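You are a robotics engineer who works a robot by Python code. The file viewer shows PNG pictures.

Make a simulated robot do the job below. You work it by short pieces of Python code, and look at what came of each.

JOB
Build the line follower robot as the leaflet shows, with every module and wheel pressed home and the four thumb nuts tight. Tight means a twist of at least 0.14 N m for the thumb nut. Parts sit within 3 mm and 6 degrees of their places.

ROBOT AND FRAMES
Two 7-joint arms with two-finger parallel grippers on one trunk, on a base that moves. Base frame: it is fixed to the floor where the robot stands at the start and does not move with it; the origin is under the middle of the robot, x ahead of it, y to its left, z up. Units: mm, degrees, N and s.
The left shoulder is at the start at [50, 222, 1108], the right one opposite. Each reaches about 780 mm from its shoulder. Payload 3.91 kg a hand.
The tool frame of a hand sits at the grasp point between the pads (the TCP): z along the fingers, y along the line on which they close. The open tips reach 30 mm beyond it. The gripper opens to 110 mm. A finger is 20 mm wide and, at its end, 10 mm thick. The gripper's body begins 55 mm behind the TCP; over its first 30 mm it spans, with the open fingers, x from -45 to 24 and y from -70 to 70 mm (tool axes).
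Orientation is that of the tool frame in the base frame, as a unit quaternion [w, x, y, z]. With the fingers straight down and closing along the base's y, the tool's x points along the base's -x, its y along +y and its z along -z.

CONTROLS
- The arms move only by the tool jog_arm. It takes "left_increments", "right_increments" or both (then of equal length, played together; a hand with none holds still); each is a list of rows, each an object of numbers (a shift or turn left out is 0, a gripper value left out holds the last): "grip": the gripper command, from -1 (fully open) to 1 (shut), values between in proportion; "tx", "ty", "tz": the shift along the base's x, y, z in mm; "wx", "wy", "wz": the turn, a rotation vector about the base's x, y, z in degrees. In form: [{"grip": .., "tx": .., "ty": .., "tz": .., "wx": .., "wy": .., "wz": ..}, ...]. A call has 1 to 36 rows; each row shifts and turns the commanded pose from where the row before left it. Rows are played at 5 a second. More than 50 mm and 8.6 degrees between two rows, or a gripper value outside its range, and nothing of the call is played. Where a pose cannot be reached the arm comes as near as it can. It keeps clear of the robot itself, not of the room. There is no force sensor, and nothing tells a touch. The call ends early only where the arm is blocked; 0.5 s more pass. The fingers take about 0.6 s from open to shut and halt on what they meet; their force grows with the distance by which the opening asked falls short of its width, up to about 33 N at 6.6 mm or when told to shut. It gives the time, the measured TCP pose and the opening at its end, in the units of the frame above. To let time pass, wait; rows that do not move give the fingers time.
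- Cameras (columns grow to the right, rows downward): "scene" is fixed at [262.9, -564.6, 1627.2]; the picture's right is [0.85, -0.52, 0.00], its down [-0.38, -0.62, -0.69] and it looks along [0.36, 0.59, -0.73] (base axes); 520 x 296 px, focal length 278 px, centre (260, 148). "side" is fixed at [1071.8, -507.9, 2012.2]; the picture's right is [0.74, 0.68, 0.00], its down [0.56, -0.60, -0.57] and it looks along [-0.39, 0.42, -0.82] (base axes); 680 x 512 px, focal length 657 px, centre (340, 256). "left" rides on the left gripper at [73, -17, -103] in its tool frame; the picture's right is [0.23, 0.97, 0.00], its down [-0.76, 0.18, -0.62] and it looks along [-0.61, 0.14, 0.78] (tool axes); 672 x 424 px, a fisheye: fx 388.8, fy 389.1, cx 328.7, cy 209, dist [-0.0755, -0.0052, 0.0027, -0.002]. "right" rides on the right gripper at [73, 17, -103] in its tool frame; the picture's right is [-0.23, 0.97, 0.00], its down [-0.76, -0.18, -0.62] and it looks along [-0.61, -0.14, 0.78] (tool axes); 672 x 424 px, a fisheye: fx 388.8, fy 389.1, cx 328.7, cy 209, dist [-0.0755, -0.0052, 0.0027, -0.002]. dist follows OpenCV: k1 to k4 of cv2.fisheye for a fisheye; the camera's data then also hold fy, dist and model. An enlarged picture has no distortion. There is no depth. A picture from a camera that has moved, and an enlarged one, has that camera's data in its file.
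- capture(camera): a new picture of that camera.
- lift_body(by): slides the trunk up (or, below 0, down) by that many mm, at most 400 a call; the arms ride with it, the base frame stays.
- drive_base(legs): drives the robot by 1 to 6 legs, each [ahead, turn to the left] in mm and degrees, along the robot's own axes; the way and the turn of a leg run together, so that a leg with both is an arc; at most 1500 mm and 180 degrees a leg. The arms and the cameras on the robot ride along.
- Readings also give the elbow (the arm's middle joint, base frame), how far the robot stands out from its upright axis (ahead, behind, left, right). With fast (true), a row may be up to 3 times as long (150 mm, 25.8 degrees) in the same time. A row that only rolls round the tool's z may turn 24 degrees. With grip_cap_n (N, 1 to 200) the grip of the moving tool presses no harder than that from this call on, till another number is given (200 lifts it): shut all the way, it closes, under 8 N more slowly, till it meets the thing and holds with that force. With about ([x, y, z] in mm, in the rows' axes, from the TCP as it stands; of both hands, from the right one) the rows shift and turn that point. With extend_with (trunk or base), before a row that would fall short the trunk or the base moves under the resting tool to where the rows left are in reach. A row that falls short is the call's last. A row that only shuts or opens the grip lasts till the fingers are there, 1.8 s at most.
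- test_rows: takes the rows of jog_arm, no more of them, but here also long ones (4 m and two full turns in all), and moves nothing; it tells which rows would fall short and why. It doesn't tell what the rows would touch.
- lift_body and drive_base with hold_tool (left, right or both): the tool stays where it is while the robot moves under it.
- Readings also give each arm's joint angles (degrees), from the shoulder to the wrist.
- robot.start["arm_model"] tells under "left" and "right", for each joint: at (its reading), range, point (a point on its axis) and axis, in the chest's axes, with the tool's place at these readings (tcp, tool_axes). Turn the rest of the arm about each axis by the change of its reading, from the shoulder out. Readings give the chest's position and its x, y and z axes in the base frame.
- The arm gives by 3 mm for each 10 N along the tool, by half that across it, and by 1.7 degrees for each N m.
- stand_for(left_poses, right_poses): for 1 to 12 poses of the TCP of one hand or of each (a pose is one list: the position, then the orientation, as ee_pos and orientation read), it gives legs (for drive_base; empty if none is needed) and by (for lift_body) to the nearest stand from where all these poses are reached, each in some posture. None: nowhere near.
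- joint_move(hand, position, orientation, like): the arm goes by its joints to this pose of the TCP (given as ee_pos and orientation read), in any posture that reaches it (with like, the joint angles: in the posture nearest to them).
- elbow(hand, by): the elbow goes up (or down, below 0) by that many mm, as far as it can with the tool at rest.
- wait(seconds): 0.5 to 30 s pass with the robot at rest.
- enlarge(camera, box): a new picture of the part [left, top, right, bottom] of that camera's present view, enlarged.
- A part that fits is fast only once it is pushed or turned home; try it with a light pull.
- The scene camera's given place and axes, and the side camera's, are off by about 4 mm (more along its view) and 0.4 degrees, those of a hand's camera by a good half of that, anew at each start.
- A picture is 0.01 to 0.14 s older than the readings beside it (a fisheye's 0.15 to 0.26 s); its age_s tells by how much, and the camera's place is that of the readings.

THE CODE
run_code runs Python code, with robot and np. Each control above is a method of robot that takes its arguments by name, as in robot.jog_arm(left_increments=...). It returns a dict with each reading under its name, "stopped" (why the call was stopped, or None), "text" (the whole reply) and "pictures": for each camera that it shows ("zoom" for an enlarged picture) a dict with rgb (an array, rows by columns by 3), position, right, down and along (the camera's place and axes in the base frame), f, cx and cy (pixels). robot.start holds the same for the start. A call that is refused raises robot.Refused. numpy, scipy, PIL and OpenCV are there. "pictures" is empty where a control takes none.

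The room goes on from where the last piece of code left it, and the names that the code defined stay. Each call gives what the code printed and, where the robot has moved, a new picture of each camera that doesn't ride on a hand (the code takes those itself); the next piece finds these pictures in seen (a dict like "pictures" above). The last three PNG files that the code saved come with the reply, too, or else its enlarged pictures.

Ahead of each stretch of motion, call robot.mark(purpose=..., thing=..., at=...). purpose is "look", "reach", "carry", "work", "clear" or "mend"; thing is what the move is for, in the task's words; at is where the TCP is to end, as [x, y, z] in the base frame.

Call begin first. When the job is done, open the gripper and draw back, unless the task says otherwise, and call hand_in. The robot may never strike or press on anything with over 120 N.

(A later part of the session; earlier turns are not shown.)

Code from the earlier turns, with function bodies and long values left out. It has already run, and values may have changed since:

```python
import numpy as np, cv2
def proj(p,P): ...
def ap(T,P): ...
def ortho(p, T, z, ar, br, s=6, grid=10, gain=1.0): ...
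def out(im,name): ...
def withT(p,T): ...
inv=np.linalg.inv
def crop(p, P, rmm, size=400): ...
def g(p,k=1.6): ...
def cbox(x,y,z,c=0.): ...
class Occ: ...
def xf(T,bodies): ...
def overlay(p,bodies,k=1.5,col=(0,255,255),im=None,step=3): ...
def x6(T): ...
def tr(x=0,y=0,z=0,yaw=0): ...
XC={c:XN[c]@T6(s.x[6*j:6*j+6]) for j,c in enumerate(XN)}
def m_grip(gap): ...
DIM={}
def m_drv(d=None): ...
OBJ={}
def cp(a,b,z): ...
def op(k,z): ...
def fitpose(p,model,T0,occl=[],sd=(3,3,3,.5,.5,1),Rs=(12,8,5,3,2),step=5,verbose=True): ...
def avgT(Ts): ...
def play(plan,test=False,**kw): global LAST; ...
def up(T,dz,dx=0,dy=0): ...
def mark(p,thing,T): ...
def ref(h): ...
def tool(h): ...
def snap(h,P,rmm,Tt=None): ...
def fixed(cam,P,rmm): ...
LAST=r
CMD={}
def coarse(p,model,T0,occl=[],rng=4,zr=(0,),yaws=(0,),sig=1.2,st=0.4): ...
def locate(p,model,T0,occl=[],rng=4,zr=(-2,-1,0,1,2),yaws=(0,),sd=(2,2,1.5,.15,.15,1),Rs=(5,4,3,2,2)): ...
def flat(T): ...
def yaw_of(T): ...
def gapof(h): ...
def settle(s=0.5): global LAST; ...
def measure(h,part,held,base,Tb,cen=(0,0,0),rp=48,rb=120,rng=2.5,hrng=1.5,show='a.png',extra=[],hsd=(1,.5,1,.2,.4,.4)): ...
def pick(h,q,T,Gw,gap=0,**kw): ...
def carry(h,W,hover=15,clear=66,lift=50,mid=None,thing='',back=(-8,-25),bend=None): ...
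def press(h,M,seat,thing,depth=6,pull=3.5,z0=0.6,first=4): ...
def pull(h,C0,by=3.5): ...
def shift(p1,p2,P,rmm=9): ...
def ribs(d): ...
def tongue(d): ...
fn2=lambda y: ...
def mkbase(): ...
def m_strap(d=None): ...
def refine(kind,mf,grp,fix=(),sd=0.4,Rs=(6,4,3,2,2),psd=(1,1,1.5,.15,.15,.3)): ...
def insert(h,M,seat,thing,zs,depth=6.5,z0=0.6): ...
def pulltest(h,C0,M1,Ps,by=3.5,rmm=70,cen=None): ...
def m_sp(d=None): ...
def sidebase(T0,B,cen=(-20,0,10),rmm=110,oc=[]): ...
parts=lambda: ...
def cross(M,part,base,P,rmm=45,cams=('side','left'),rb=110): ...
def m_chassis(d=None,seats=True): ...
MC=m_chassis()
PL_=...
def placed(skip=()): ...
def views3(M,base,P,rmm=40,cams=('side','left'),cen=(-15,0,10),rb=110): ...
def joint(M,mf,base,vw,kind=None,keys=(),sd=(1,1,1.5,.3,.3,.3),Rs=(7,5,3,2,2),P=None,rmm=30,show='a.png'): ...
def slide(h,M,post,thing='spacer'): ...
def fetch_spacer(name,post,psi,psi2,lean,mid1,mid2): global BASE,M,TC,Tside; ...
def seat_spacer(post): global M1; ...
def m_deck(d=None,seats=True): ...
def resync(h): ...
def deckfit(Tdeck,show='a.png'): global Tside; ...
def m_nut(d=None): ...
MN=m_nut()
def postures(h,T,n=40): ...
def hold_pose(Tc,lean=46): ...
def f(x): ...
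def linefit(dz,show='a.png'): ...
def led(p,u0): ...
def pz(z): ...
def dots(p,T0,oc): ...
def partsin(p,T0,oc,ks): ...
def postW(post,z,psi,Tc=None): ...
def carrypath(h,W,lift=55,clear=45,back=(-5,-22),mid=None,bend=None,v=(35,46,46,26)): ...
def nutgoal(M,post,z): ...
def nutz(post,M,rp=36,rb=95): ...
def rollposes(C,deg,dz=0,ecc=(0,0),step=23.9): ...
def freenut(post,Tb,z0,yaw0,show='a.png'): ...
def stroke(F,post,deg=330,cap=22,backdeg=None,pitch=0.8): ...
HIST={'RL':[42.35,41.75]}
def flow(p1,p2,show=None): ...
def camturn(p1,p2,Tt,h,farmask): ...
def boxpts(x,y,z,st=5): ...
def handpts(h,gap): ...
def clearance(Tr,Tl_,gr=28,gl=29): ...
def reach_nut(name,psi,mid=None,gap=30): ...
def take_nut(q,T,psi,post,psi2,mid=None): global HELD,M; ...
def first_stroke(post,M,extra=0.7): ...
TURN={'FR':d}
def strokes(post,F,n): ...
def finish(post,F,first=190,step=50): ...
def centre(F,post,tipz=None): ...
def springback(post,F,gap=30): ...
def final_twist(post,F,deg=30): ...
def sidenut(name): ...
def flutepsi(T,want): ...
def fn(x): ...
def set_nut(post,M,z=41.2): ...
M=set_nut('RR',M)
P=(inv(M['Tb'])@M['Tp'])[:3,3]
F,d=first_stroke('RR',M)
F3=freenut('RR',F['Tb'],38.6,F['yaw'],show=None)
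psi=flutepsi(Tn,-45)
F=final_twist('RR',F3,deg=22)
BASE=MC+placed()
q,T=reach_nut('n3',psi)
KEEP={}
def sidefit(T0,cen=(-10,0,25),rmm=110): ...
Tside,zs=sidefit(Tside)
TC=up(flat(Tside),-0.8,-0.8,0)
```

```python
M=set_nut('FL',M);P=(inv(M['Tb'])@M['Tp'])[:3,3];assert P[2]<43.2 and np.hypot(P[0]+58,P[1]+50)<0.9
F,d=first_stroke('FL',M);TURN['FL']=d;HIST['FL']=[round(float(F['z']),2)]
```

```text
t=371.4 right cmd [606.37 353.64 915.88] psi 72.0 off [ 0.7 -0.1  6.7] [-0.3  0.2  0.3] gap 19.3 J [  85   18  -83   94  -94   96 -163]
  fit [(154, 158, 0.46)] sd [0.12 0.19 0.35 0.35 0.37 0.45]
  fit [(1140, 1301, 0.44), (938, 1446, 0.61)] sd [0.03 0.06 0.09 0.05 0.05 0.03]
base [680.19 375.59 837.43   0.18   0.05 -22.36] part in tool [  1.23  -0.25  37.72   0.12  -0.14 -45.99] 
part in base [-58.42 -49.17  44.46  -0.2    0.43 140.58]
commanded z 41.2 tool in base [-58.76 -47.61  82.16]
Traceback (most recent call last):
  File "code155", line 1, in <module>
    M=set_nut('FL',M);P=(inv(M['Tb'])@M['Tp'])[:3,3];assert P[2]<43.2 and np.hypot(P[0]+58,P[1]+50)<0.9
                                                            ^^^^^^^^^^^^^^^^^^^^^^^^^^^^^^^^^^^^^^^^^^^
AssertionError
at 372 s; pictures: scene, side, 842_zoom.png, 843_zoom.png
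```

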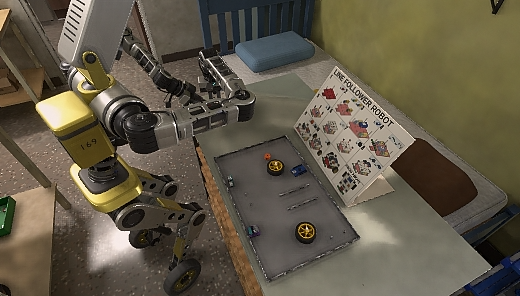

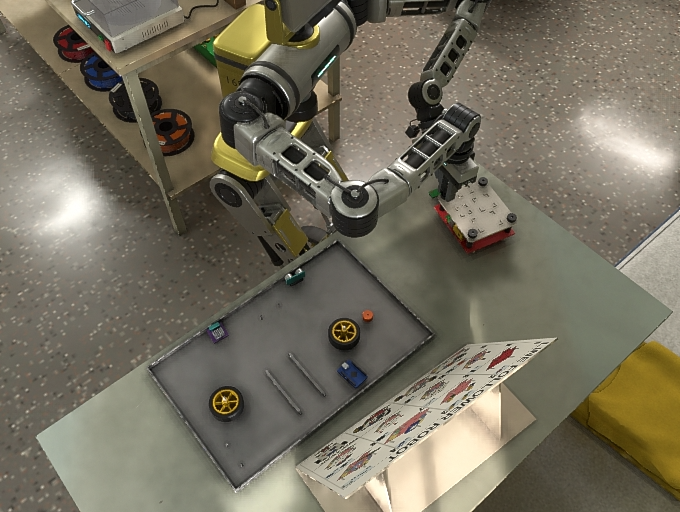

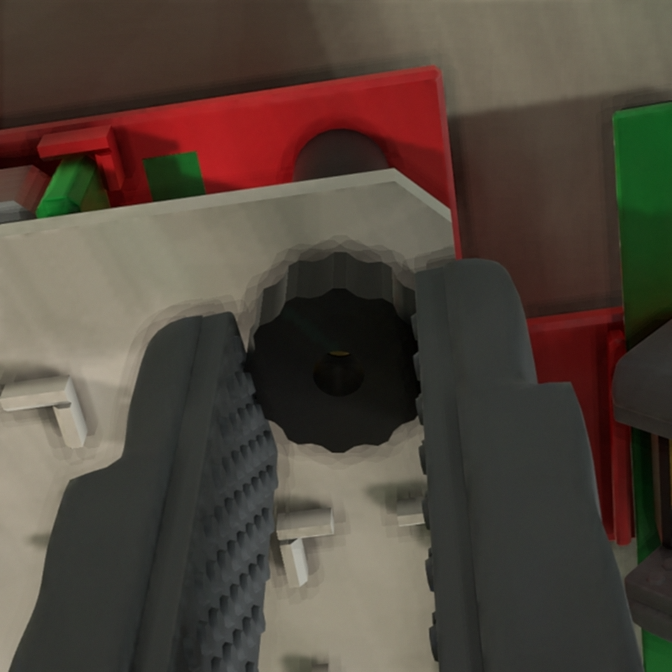

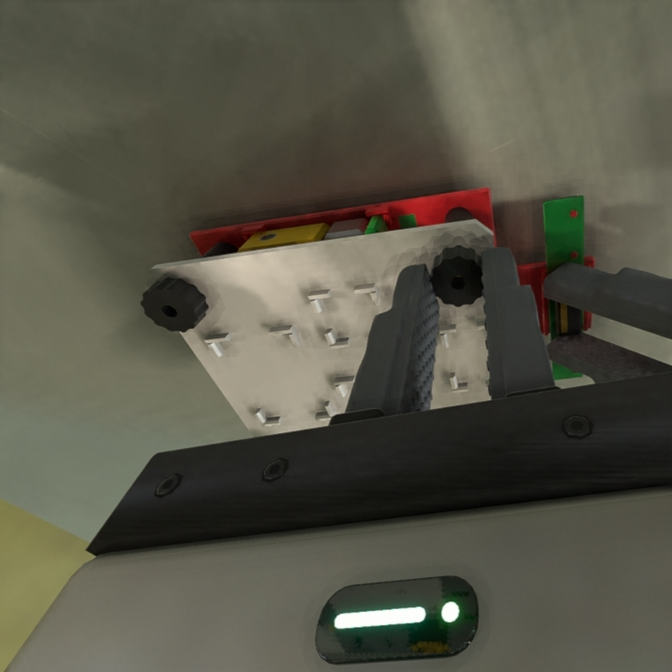

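```python
print(LAST['text'])
zl=snap('left',cp(-58,-50,45),22);zs=fixed('side',ap(Tside,[-58,-50,45]),58)
M=measure('right',MN,M['held'],BASE,TC,cen=(-26,-20,38),rp=36,rb=100,rng=3,hrng=0.5,hsd=(1,.5,1,.5,.5,3),show='a.png',extra=xf(tool('left'),m_grip(gapof('left'))))
out(np.hstack([g(zl,1.6),g(crop(zs,ap(Tside,[-58,-50,45]),30,672),1.6)]),'b.png')
Ts_,zs=sidefit(Tside)
```

```text
time_s: 372.0
left_ee_pos: [567.0, 421.1, 873.5]
left_orientation: [0.374, 0.166, 0.91, -0.071]
left_finger_gap: 28.9
left_joint angles: [90.1, 40.3, -113.2, 130.5, -152.1, 55.1, -100.3]
left_elbow: [369.3, 731.7, 1098.0]
right_ee_pos: [606.8, 353.3, 919.8]
right_orientation: [-0.003, -0.59, 0.808, -0.001]
right_finger_gap: 19.3
right_joint angles: [84.7, 18.3, -82.9, 94.2, -94.5, 96.0, -163.0]
right_elbow: [587.4, 69.6, 1083.8]
trunk travel left (down, up): [-351.0, 132.0]
robot x, y, heading: [187.1, 276.4, 14.2]
stands out: [489.0, 293.0, 468.0, 355.0]
chest position: [186.0, 274.5, 1107.0]
chest axes: [[0.9704, 0.2413, 0.0004], [-0.2413, 0.9704, 0.0001], [-0.0003, -0.0002, 1.0]]
  fit [(156, 159, 0.48)] sd [0.12 0.2  0.36 0.35 0.37 0.46]
  fit [(1213, 1274, 0.43), (1122, 1306, 0.3)] sd [0.03 0.04 0.08 0.04 0.04 0.03]
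base [680.37 375.93 837.32   0.44  -0.05 -22.33] part in tool [  1.13  -0.28  37.88   0.19  -0.22 -45.95] 
part in base [-58.42 -49.2   44.69  -0.25   0.65 140.51]
  fit [(1569, 1666, 0.22)] sd [0.14 0.13 0.19 0.08 0.07 0.06]
side [681.33 376.5  840.62   0.07  -0.49 -22.28]
at 372 s; pictures: a.png, b.png
```

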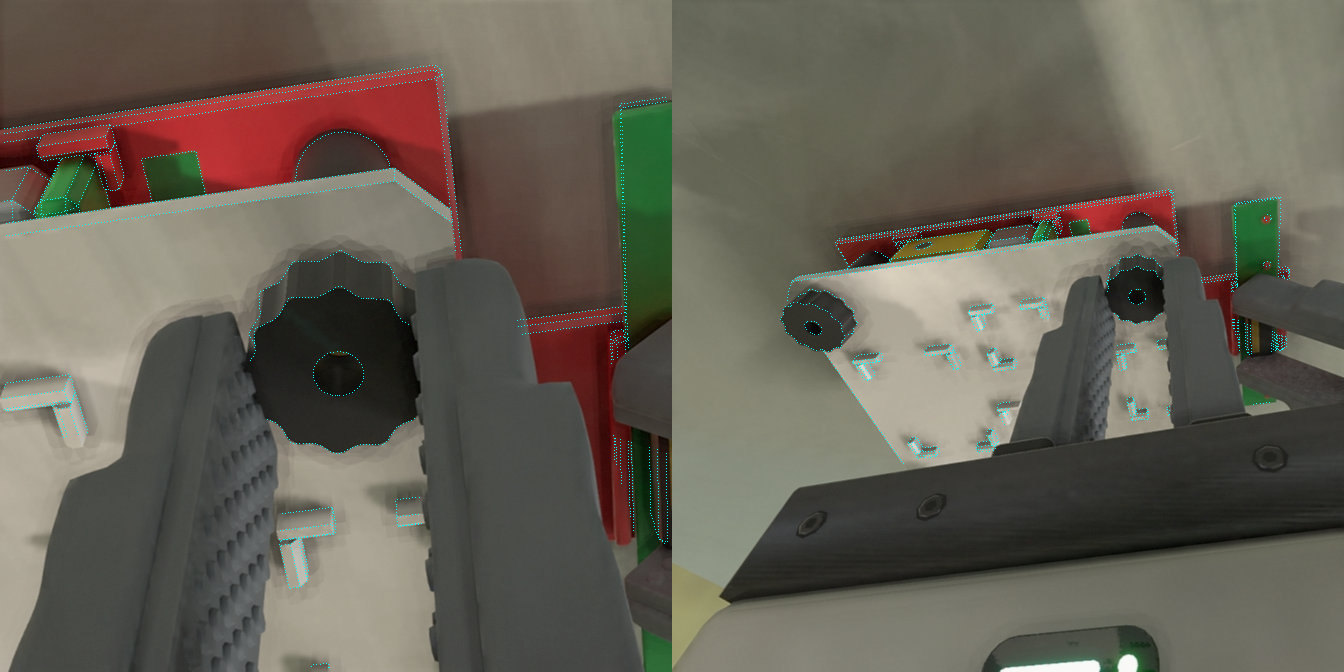

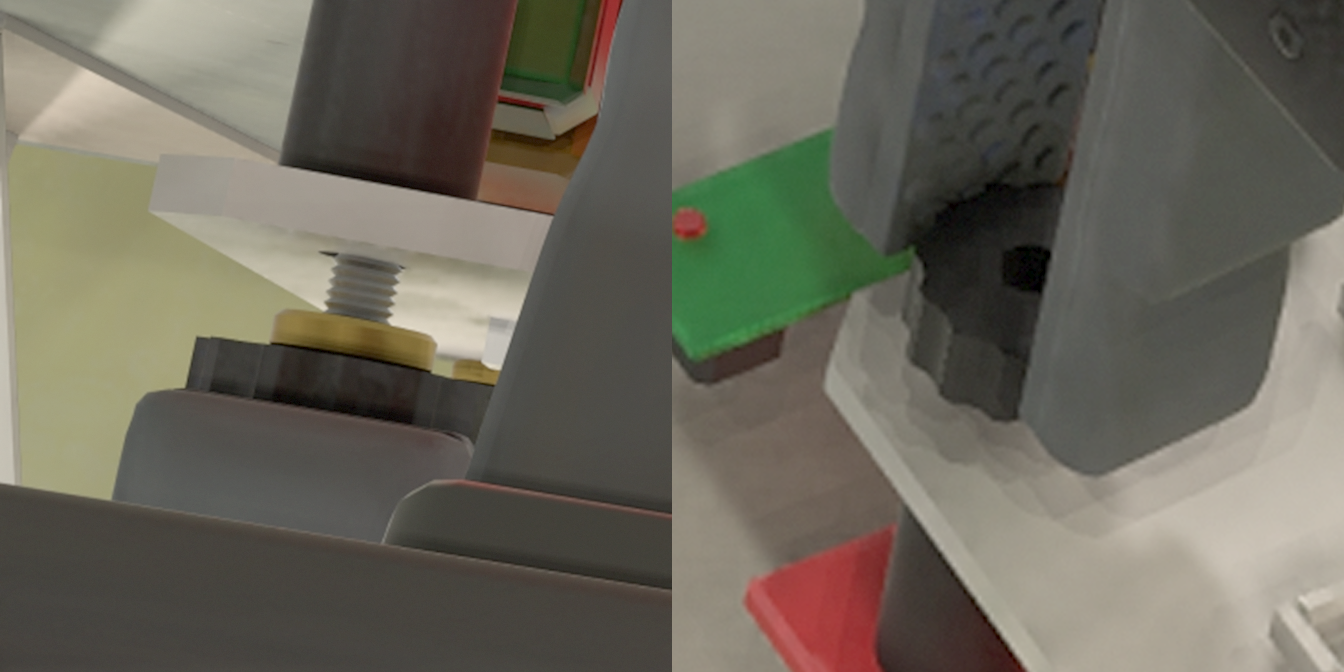

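```python
C=up(CMD['right'],-3.3,-0.15,-0.5);mark('carry','thumb nut',C);play({'right':([up(C,1.5),C],None)});settle()
M=measure('right',MN,M['held'],BASE,M['Tb'],cen=(-26,-20,38),rp=36,rb=100,rng=3,hrng=0.5,hsd=(1,.5,1,.5,.5,3),show=None,extra=xf(tool('left'),m_grip(gapof('left'))))
Ts_,zs=sidefit(Tside);zl2=snap('left',cp(-58,-50,45),22);out(np.hstack([g(zl,1.6),g(zl2,1.6)]),'b.png')
```

```text
t=372.5 right cmd [606.22 353.14 912.58] psi 72.0 off [ 0.2 -0.2  7. ] [ 0.1 -0.1  0.3] gap 19.3 J [  85   18  -83   95  -95   96 -163]
  fit [(153, 158, 0.4)] sd [0.12 0.19 0.35 0.35 0.37 0.43]
  fit [(1222, 1287, 0.42), (1144, 1287, 0.3)] sd [0.03 0.04 0.08 0.03 0.04 0.03]
base [680.03 376.19 839.36   0.4   -0.09 -22.19] part in tool [  1.31  -0.23  37.54   0.23  -0.29 -45.95] 
part in base [-58.19 -50.04  42.48  -0.22  -0.08 140.41]
  fit [(1549, 1673, 0.21)] sd [0.14 0.13 0.19 0.08 0.07 0.06]
side [681.09 376.53 840.63   0.44  -0.63 -22.26]
at 373 s; pictures: scene, side, b.png
```

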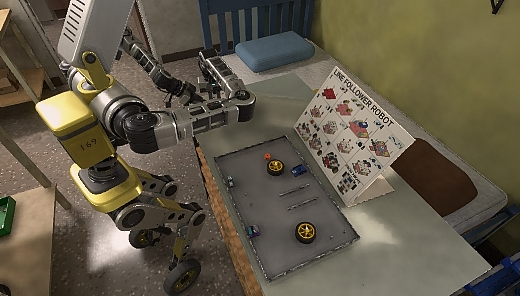

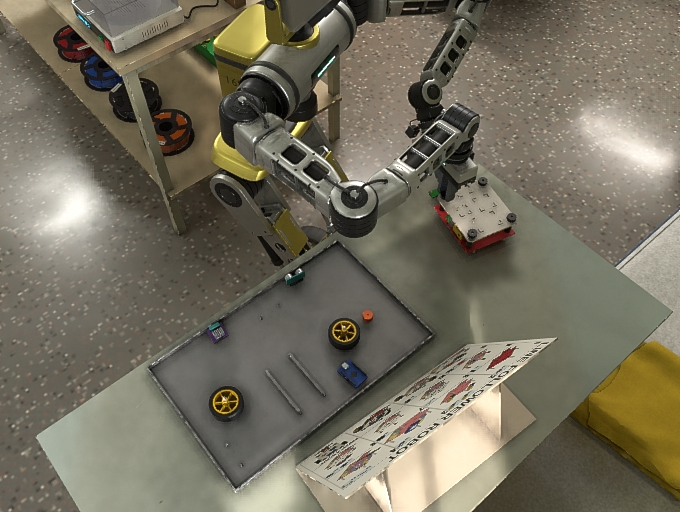

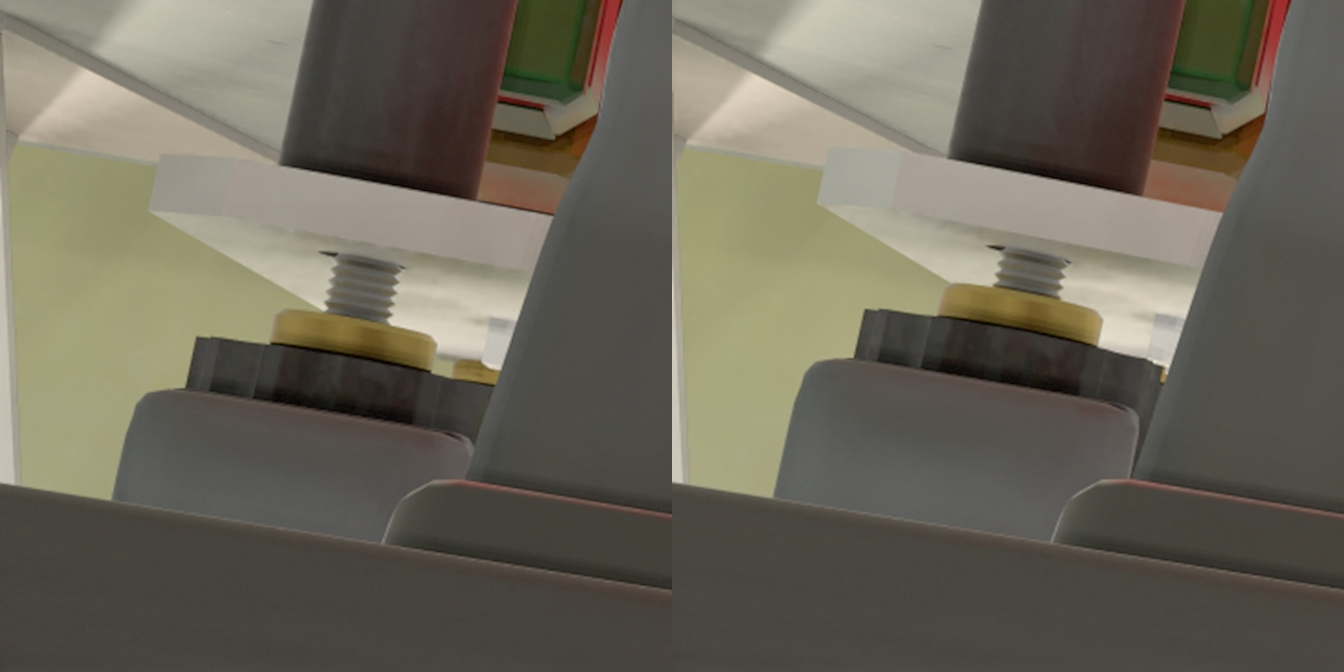

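```python
n=ap(M['held'],[0,0,8]);e=(n[0],n[1]+0.25);y_=yaw_of(inv(M['Tb'])@M['Tp'])
Ts=rollposes(CMD['right'],-94,dz=-0.1,ecc=e);mark('work','thumb nut',Ts[-1]);play({'right':(Ts,None)});settle()
Ts_,zs=sidefit(Tside);zl2=snap('left',cp(-58,-50,45),22);out(np.hstack([g(zl,1.6),g(zl2,1.6)]),'b.png');print(LAST['right_ee_pos'],LAST['chest position'])
```

```text
t=374.2 right cmd [607.02 351.32 912.48] psi -22.0 off [ 1.6 -0.7  6.8] [ 0.2 -0.4  0.4] gap 19.3 J [ 82  19 -80  95 -97  97 -69]
  fit [(1583, 1712, 0.24)] sd [0.14 0.13 0.19 0.08 0.07 0.05]
side [680.91 376.59 840.65   0.8   -0.82 -22.28]
[608.6, 350.8, 919.3] [185.7, 274.2, 1107.1]
at 375 s; pictures: scene, side, b.png
```

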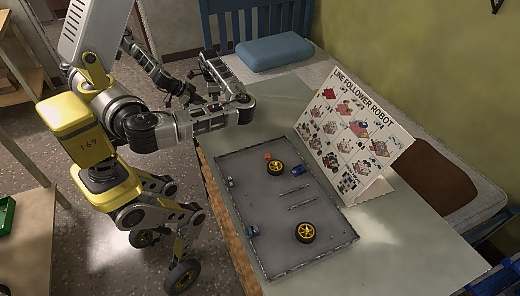

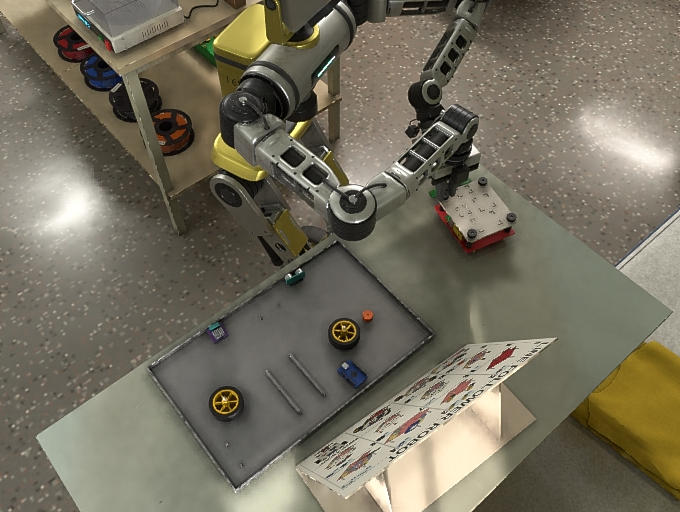

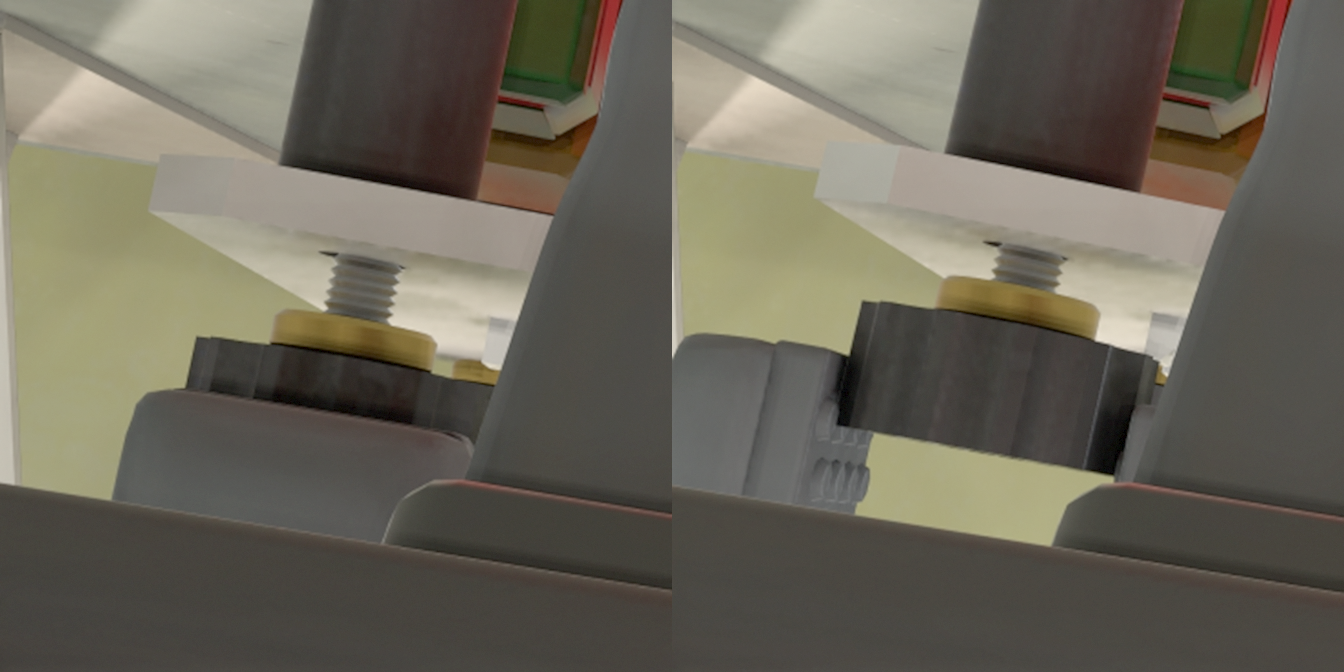

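```python
fw=[up(T_,2.4*min(1,(i+1)/5)) for i,T_ in enumerate(rollposes(CMD['right'],-235,dz=0,ecc=e))];E=fw[-1];dv=ap(E,[e[0],e[1],0])-E[:3,3]
bk=[tr(*(dv*min(1,(i+1)/4)))@T_ for i,T_ in enumerate(rollposes(E,330))];Ts=fw+[E,E]+bk;mark('work','thumb nut',Ts[-1])
play({'right':(Ts,{len(fw)+1:28.5})});settle();F=freenut('FL',M['Tb'],41.7,y_-329);print('lag',(F['yaw']-(y_-329)+15)%30-15);TURN['FL']=329;HIST['FL']=[round(float(F['z']),2)]
Ts_,zs=sidefit(Tside)
```

```text
t=380.7 right cmd [605.77 351.85 914.88] psi 73.0 off [ 1.2 -0.7  4.4] [0.1 0.1 0.2] gap 28.2 J [  86   19  -85   95  -93   94 -164]
  fit [(214, 226, 0.47)] sd [0.04 0.12 0.2  0.17 0.18 0.35]
chassis [680.1  375.76 840.25  -0.12   0.12 -22.22] 
nut [-58.15 -50.06  41.77] yaw 172.0 phase in tool -13.3 tool in chassis [-58.65 -50.94  78.38] nut in tool [-0.74 -0.58 28.62]
lag 0.6200910674991178
  fit [(1576, 1691, 0.23)] sd [0.14 0.13 0.19 0.08 0.07 0.06]
side [681.38 376.47 840.63   0.06  -0.46 -22.15]
at 381 s; pictures: scene, side, a.png
```

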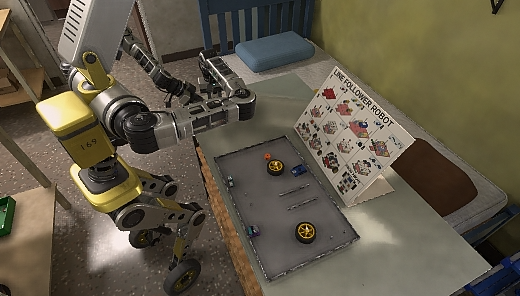

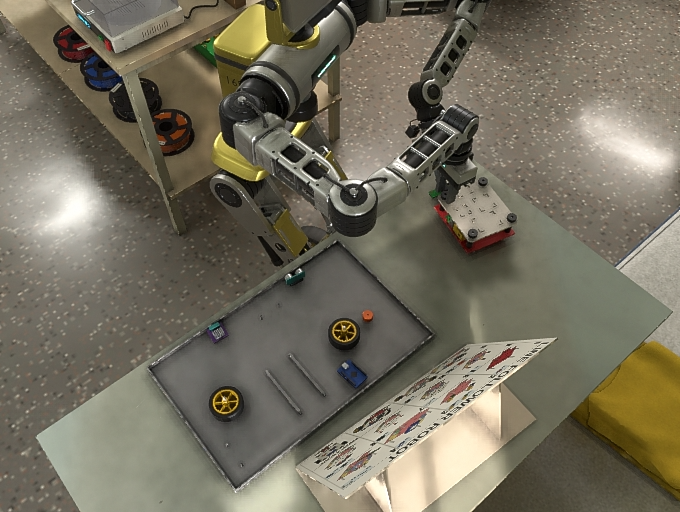

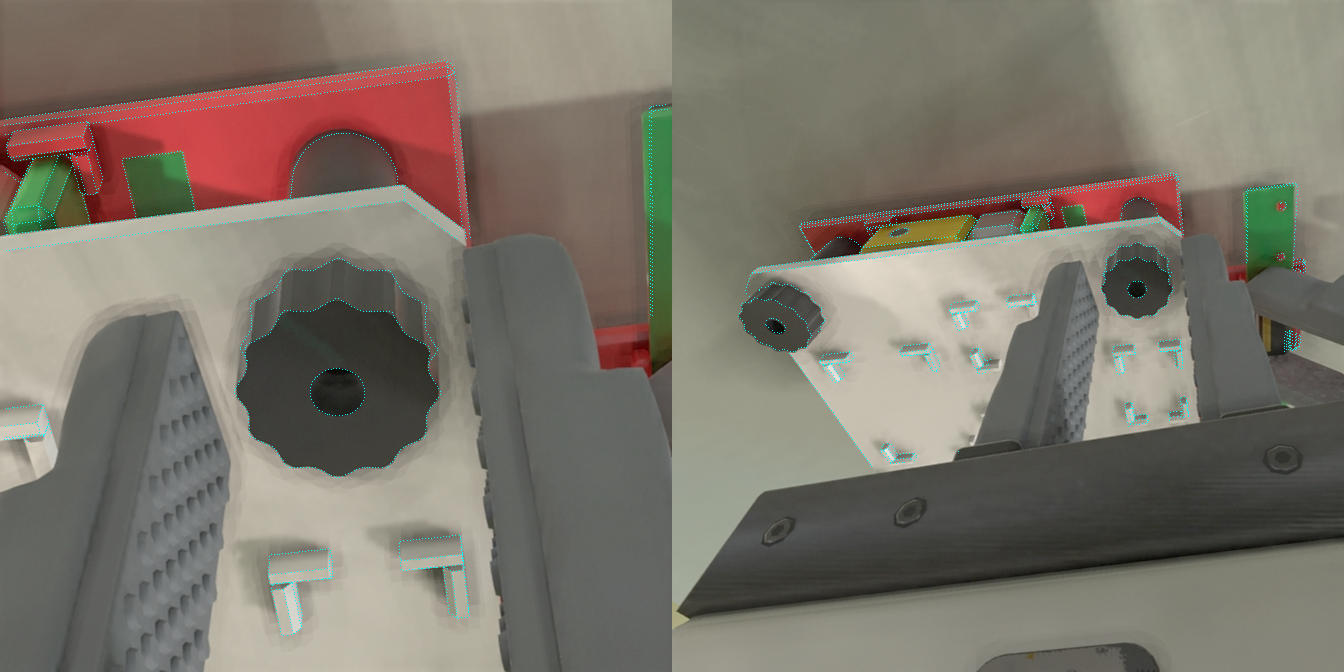

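```python
CMD['right']=up(CMD['right'],3.8,0.7,-0.4)   # bookkeeping only: the hand really stands there
F=strokes('FL',F,1);assert HIST['FL'][-1]<HIST['FL'][0]-0.35
F=strokes('FL',F,2)
zl2=snap('left',cp(-58,-50,42),20);out(g(zl2,1.6),'b.png')
```

```text
J7 from -165 to 165
 t=388.3 right cmd [607.   352.07 916.58] psi 74.2 off [ 1.7  0.2 -1.1] [0.3 0.  0.1] gap 28.1 J [  86   19  -86   95  -93   93 -165]
  fit [(214, 222, 0.5)] sd [0.07 0.1  0.2  0.17 0.18 0.36]
chassis [681.69 377.16 840.04  -0.05   0.07 -21.74] 
nut [-58.16 -50.04  40.98] yaw -157.3 phase in tool -13.4 tool in chassis [-59.18 -50.04  75.25] nut in tool [ 0.25 -1.1  26.27]
lag 0.6 [41.77, 40.98] 659
J7 from -167 to 163
 t=396.2 right cmd [607.75 351.6  917.24] psi 75.3 off [ 1.3  1.5 -0.1] [ 0.3 -0.   0.5] gap 28.0 J [  86   19  -86   95  -93   93 -166]
  fit [(216, 225, 0.5)] sd [0.1  0.07 0.21 0.18 0.18 0.36]
chassis [681.37 377.47 839.91  -0.08   0.07 -21.61] 
nut [-58.18 -50.04  40.23] yaw -127.1 phase in tool -14.5 tool in chassis [-58.64 -49.75  76.59] nut in tool [ 0.48 -0.41 28.35]
lag 0.2 [41.77, 40.98, 40.23] 989
J7 from -167 to 163
 t=403.9 right cmd [607.79 351.09 916.57] psi 75.3 off [-0.1 -0.6 -1.1] [0.2 0.1 0.5] gap 28.3 J [  86   19  -86   95  -93   93 -166]
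  fit [(216, 227, 0.5)] sd [0.12 0.04 0.21 0.18 0.17 0.35]
chassis [681.09 375.98 839.42  -0.05   0.18 -21.78] 
nut [-58.15 -50.07  39.56] yaw -96.9 phase in tool -14.3 tool in chassis [-58.41 -50.53  75.94] nut in tool [-0.31 -0.34 28.38]
lag 0.2 [41.77, 40.98, 40.23, 39.56] 1319
at 404 s; pictures: scene, side, a.png, b.png
```

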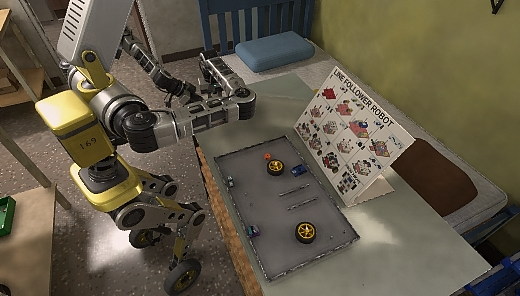

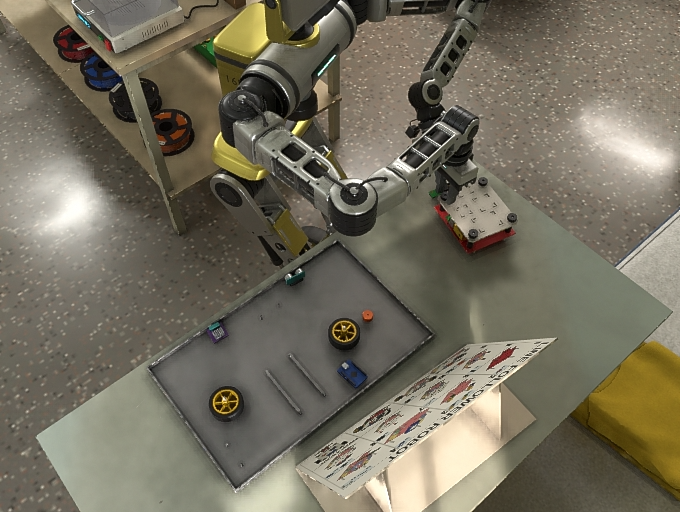

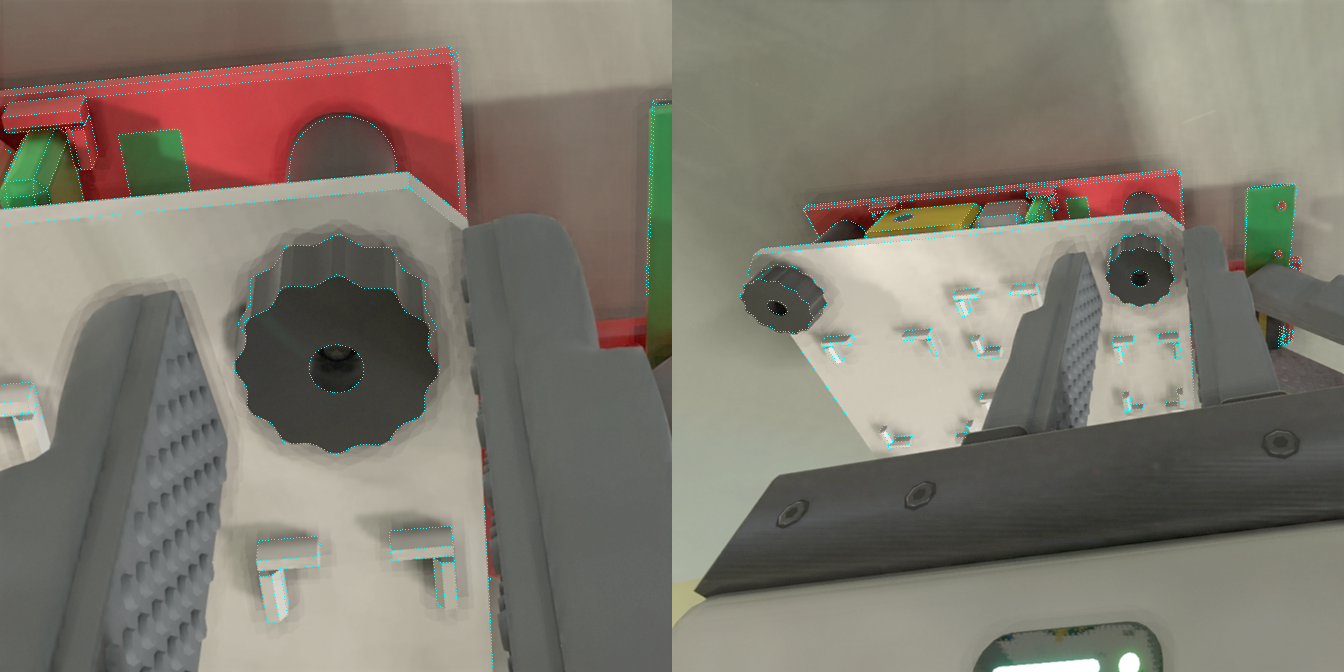

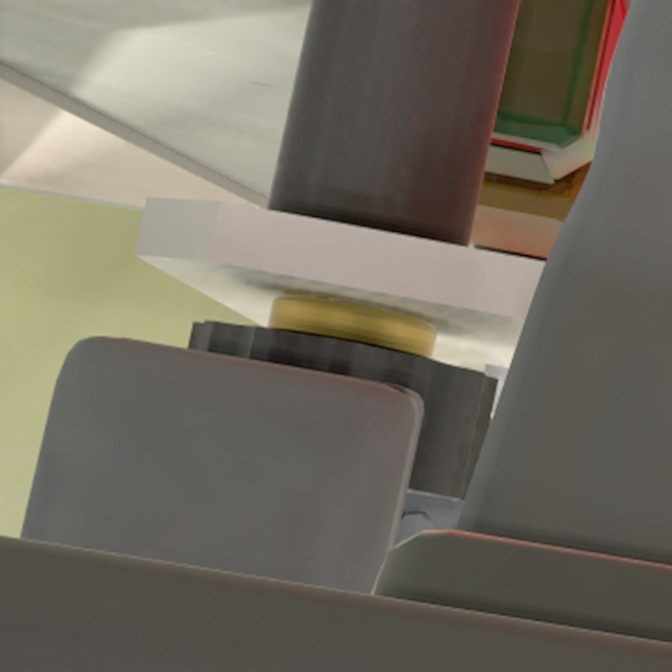

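```python
C,J7=centre(F,'FL',tipz=44.9);y=F['yaw'];a_=rollposes(C,-142,dz=-0.3);Ts=[C,C]+a_+rollposes(a_[-1],-16)+rollposes(rollposes(a_[-1],-16)[-1],-36,step=9)
mark('work','thumb nut',Ts[-1]);play({'right':(Ts,{1:0})});settle()
F=freenut('FL',F['Tb'],39,y-178);lag=(F['yaw']-(y-194)+4)%30-4;print('lag',lag,'turned',1319+194-lag)
if lag>5: springback('FL',F)
```

```text
t=407.5 right cmd [607.96 351.37 916.53] psi -118.0 off [-1.   1.8  0.3] [-0.1  0.1  1.1] gap 19.9 J [ 82  19 -81  95 -97  97  26]
  fit [(142, 173, 0.95)] sd [0.13 0.07 0.25 0.19 0.19 0.59]
chassis [678.94 374.73 839.6   -0.08   0.   -22.32] 
nut [-58.29 -49.84  37.97] yaw 85.2 phase in tool -0.1 tool in chassis [-57.9  -47.81  76.88] nut in tool [-2.08 -0.15 30.91]
lag 16.083838187056642 turned 1496.9161618129433
 t=408.5 right cmd [607.96 351.37 916.53] psi -118.0 off [-0.1 -0.8 -1.2] [-0.2 -0.4  0.5] gap 30.1 J [ 82  19 -82  95 -97  97  27]
wrist turn by readings -0.51 (J7 26.1->26.9) => 0.30 N m far points 184
by picture [-0.11 -0.08 -0.54 -0.28 -0.4  -0.55]
at 409 s; pictures: scene, side, a.png, b.png
```

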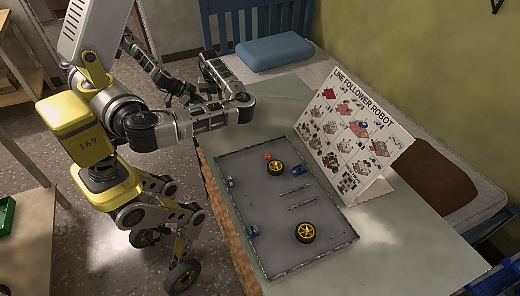

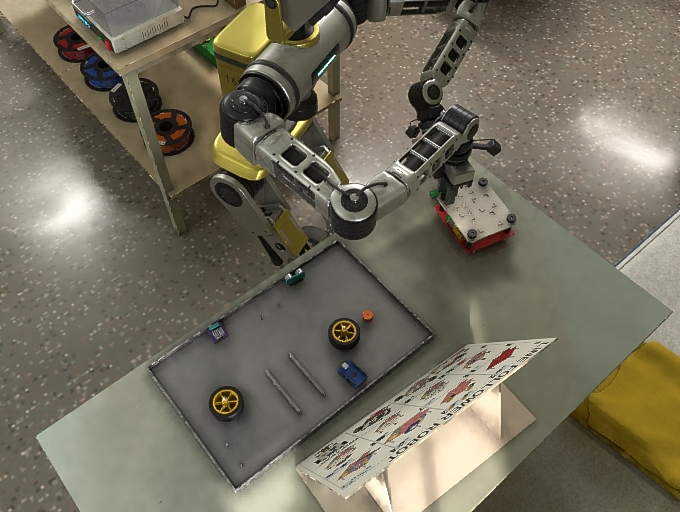

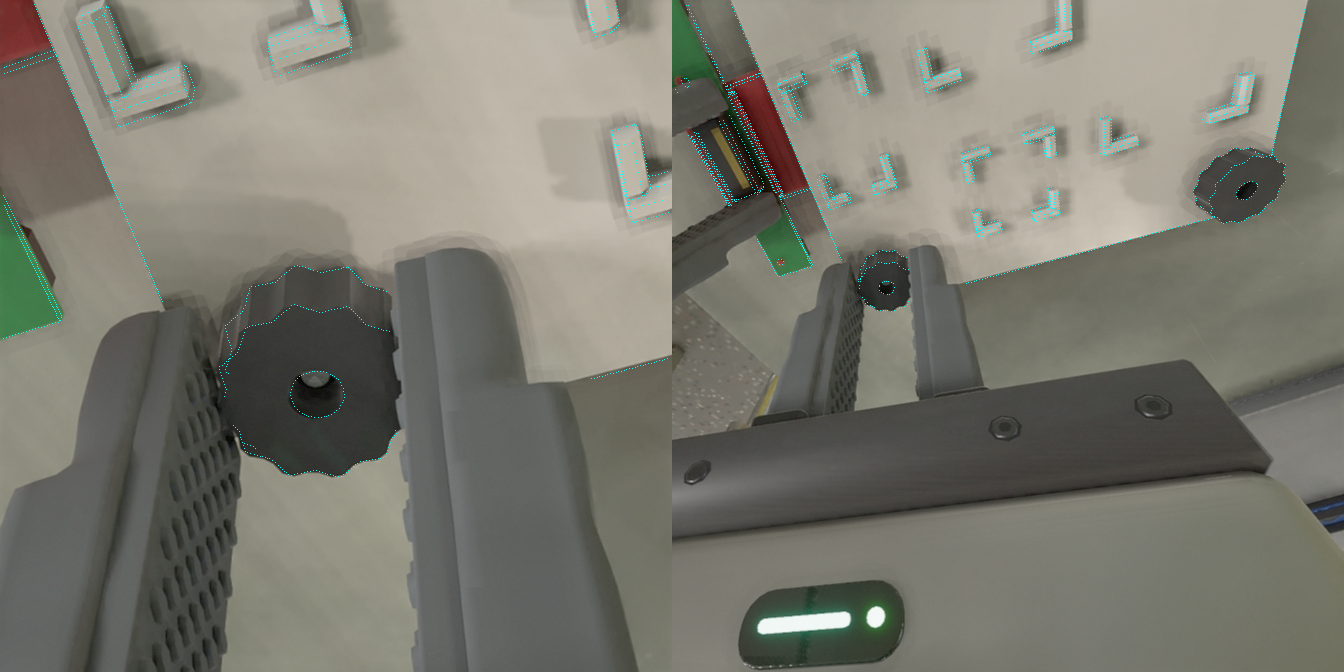

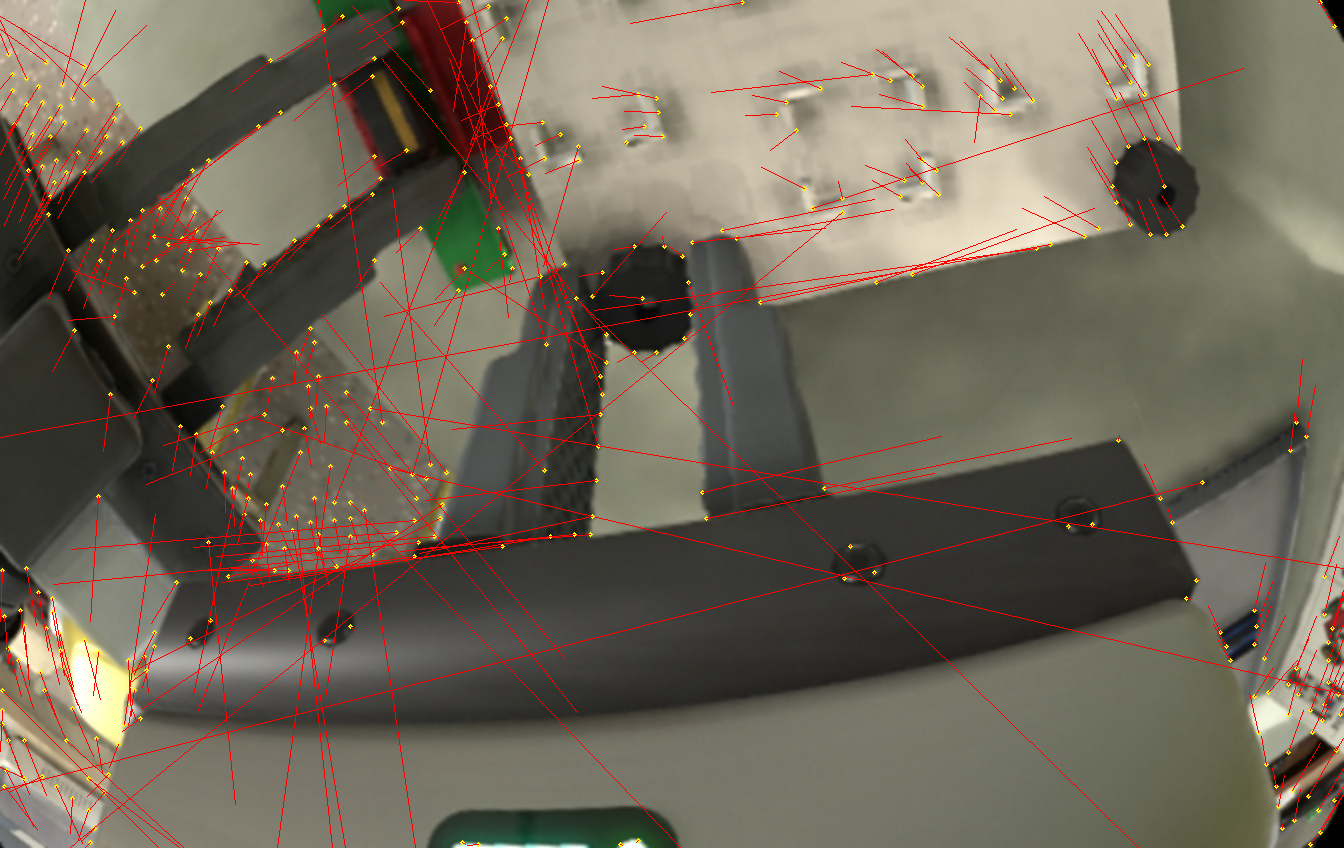

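```python
PL_['nFL']=[tr(-58,-50,38.6,F['yaw']),MN];BASE=MC+placed()
zd=fixed('side',op('drv',8),58);ze=fixed('scene',op('drv',8),110)
print(DIM['drv'],DIM['deck'])
Td=locate(KEEP['drv'],m_drv(),OBJ['drv'],rng=4)
ims=[crop(zd,op('drv',8),32,600),crop(ze,op('drv',8),32,600),crop(KEEP['drv'],ap(Td,[0,0,8]),32,600)]
out(np.hstack([g(i,1.5) for i in ims]),'a.png')
out(np.hstack([overlay(i,xf(T_,m_drv())) for i,T_ in zip(ims,(OBJ['drv'],OBJ['drv'],Td))]),'b.png')
```

```text
{'L': 17.48, 'w': 16.94, 'z0': 4.24, 'z1': 6.29, 'tx0': -15.36, 'tx1': -5.63, 'tw': 11.15, 'th': 16.22, 'hx0': 0.0, 'hx1': 14.0, 'hw': 10.0, 'hh': 19.0} {'pa': 72.11397668017824, 'pb': 63.05088522850187, 'o': -0.9005310574532038, 'th': 4.054072466737257, 'ch': 6.054293836684871, 'hr': 2.931443542460378, 'h': 4, 'bc': 1.2661320378103358, 'ua': -56.95274097296092, 'ula': 9.44150935462357, 'ulb': 16.393612288107633, 'da': -8.9, 'db': 24.019274794941122, 'dla': 17.4, 'dlb': 17.400497050988253, 'ca': 39.15106904322972, 'cla': 17.37478065550579, 'clb': 26.400888496384983, 'za': -8.851548853843104, 'zb': -30.005787697810973, 'zl': 11.403086214438963, 'L': 9.906386487410705, 'uL': 7.598104402301488, 'uL2': 9.936885101477595, 'zL': 8.395060059705271}
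  fit [(356, 419, 0.57)] sd [0.06 0.44 0.45 0.14 0.14 0.26]
at 409 s; pictures: a.png, b.png
```

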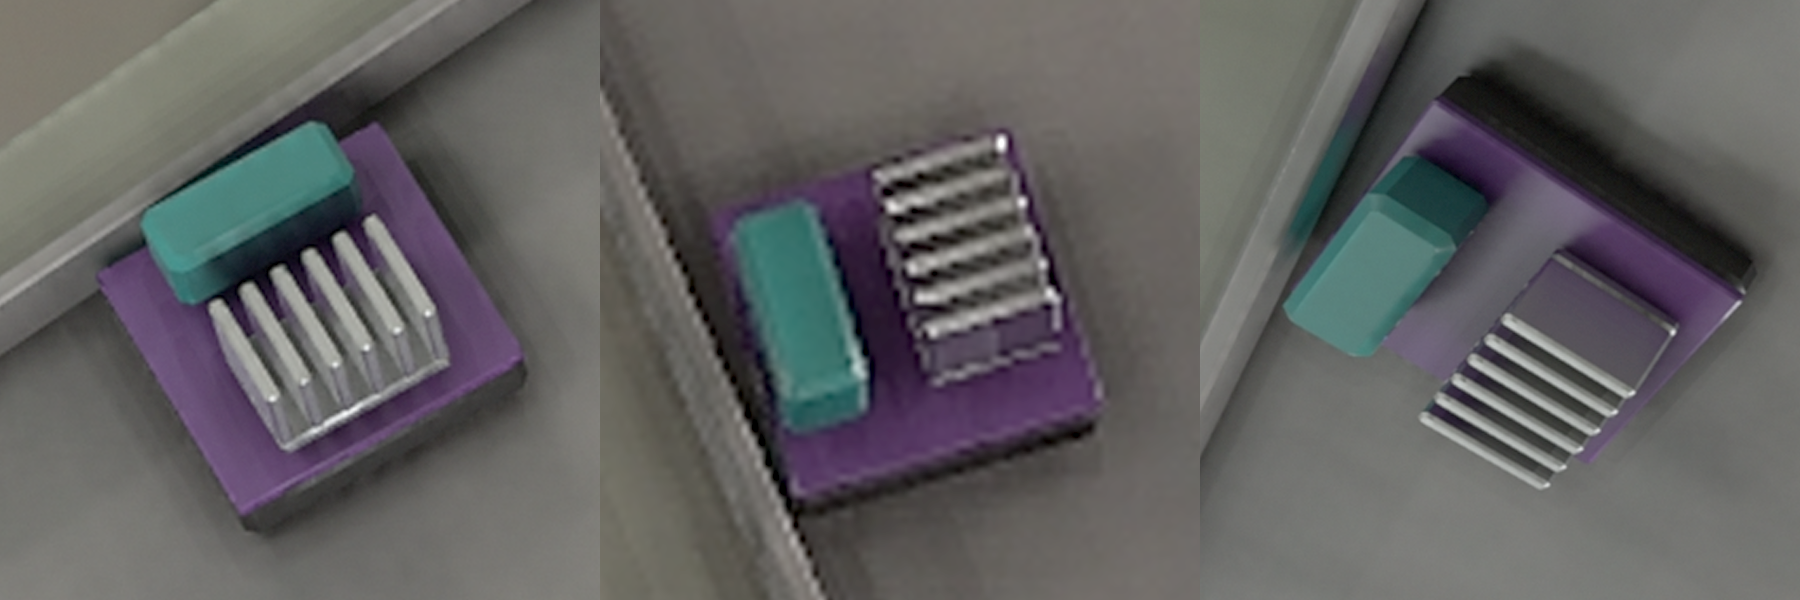

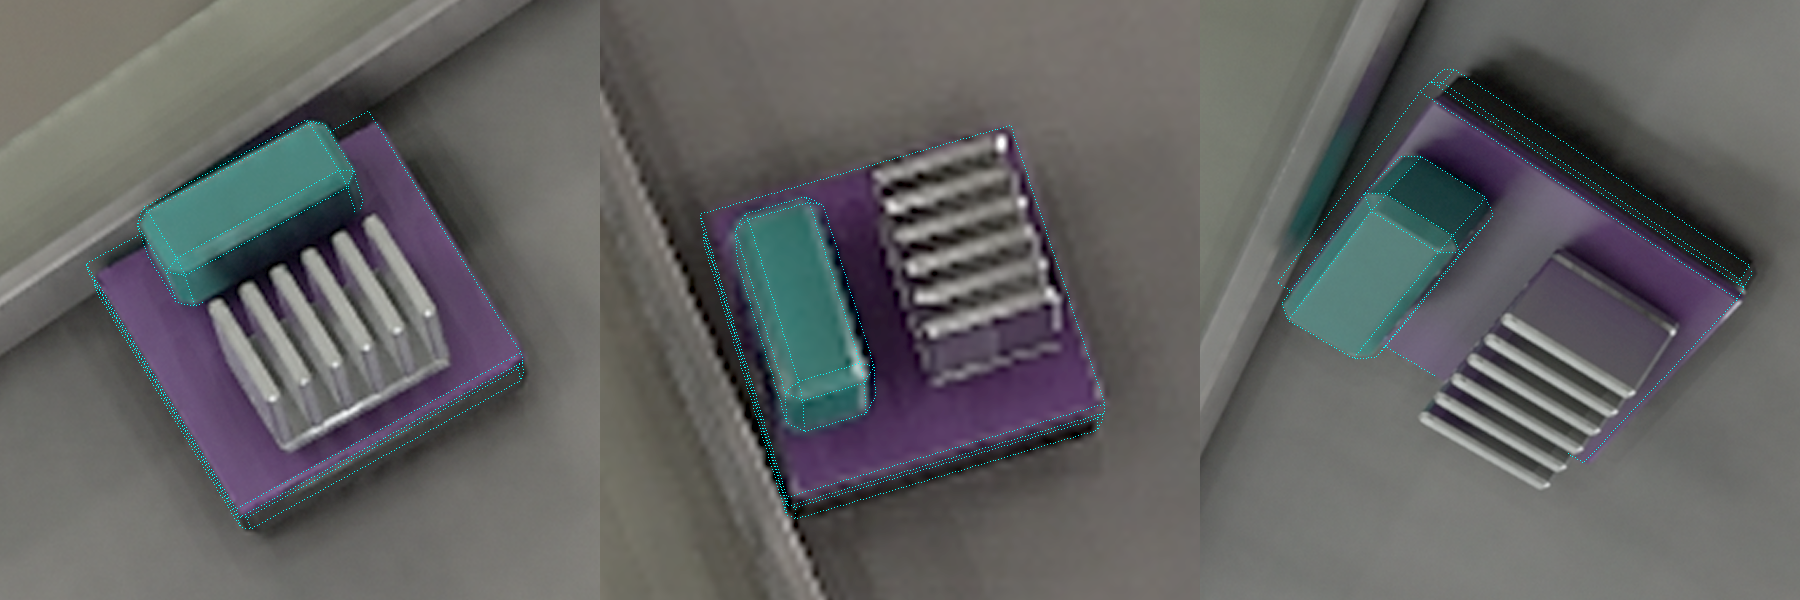

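```python
DIM['drv']=dict(L=17,Lb=16.6,z0=4.3,z1=6.1,c0=1.0,tx0=-14.6,tx1=-5.6,tw=11,th=16.2,tc=1.5,hx0=0.5,hx1=14.5,hp=3.6,ht=0.65,hh=19)
def m_drv(d=None):
    d={**DIM['drv'],**(d or {})};L,Lb=d['L'],d['Lb']
    B=[cbox((-L,L),(-L,L),(0,d['z0']+0.3),d['c0']),cbox((-Lb,Lb),(-Lb,Lb),(d['z0'],d['z1']),0.35),cbox((d['tx0'],d['tx1']),(-d['tw'],d['tw']),(d['z1']-0.3,d['th']),d['tc'])]
    for k in np.arange(-2.5,2.6): B.append(cbox((d['hx0'],d['hx1']),(k*d['hp']-d['ht'],k*d['hp']+d['ht']),(d['z1'],d['hh'])))
    return B
OBJ['drv']=OBJ['drv']@tr(0.4,0,0);OBJ['drv'][2,3]=823.5;Td=Td@tr(.4,0,0)
def rough(d=None):
    B=m_drv(d);return B[:3]+[Occ(cbox((0,15),(-10,10),(6,20)))]
zd2=crop(zd,op('drv',8),32,500);ze2=crop(ze,op('drv',8),32,300);zh=crop(KEEP['drv'],ap(Td,[0,0,8]),32,500)
Tr,V=refine('drv',rough,[([zd2],OBJ['drv'],[]),([ze2],OBJ['drv'],[]),([zh],Td,[])],fix=('L','hx0','hx1','hp','ht','hh'),psd=(1,1,.5,.2,.2,.5),sd=0.5)
Tr,V=refine('drv',m_drv,[([zd2],Tr[0],[]),([ze2],Tr[1],[]),([zh],Tr[2],[])],fix=('L',),psd=(.3,.3,.3,.1,.1,.3),sd=0.6,Rs=(8,6,4,3,2))
print([x6(t) for t in Tr])
out(np.hstack([cv2.resize(overlay(*v),(600,600)) for v in V]),'b.png')
out(np.hstack([ortho(KEEP['drv'],Tr[2],9.7,(-40,25),(-35,35),s=9,grid=5,gain=1.5),ortho(zd,Tr[0],9.7,(-40,25),(-35,35),s=9,grid=5,gain=1.5)]),'a.png')
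```

```text
{'L': 17, 'Lb': 17.0, 'z0': 5.0, 'z1': 6.7, 'c0': 1.39, 'tx0': -15.11, 'tx1': -6.14, 'tw': 11.01, 'th': 16.31, 'tc': 1.13, 'hx0': 0.5, 'hx1': 14.5, 'hp': 3.6, 'ht': 0.65, 'hh': 19}
{'L': 17, 'Lb': 16.99, 'z0': 5.33, 'z1': 7.03, 'c0': 1.37, 'tx0': -15.66, 'tx1': -6.42, 'tw': 10.87, 'th': 16.84, 'tc': 0.71, 'hx0': -0.06, 'hx1': 13.94, 'hp': 3.68, 'ht': 0.87, 'hh': 19.25}
[array([ 462.71, -206.16,  823.51,    0.13,    0.02,  -14.26]), array([ 462.12, -206.44,  823.51,   -0.  ,    0.06,  -14.41]), array([ 460.41, -208.71,  822.32,   -0.06,   -0.  ,  -14.16])]
at 409 s; pictures: b.png, a.png
```

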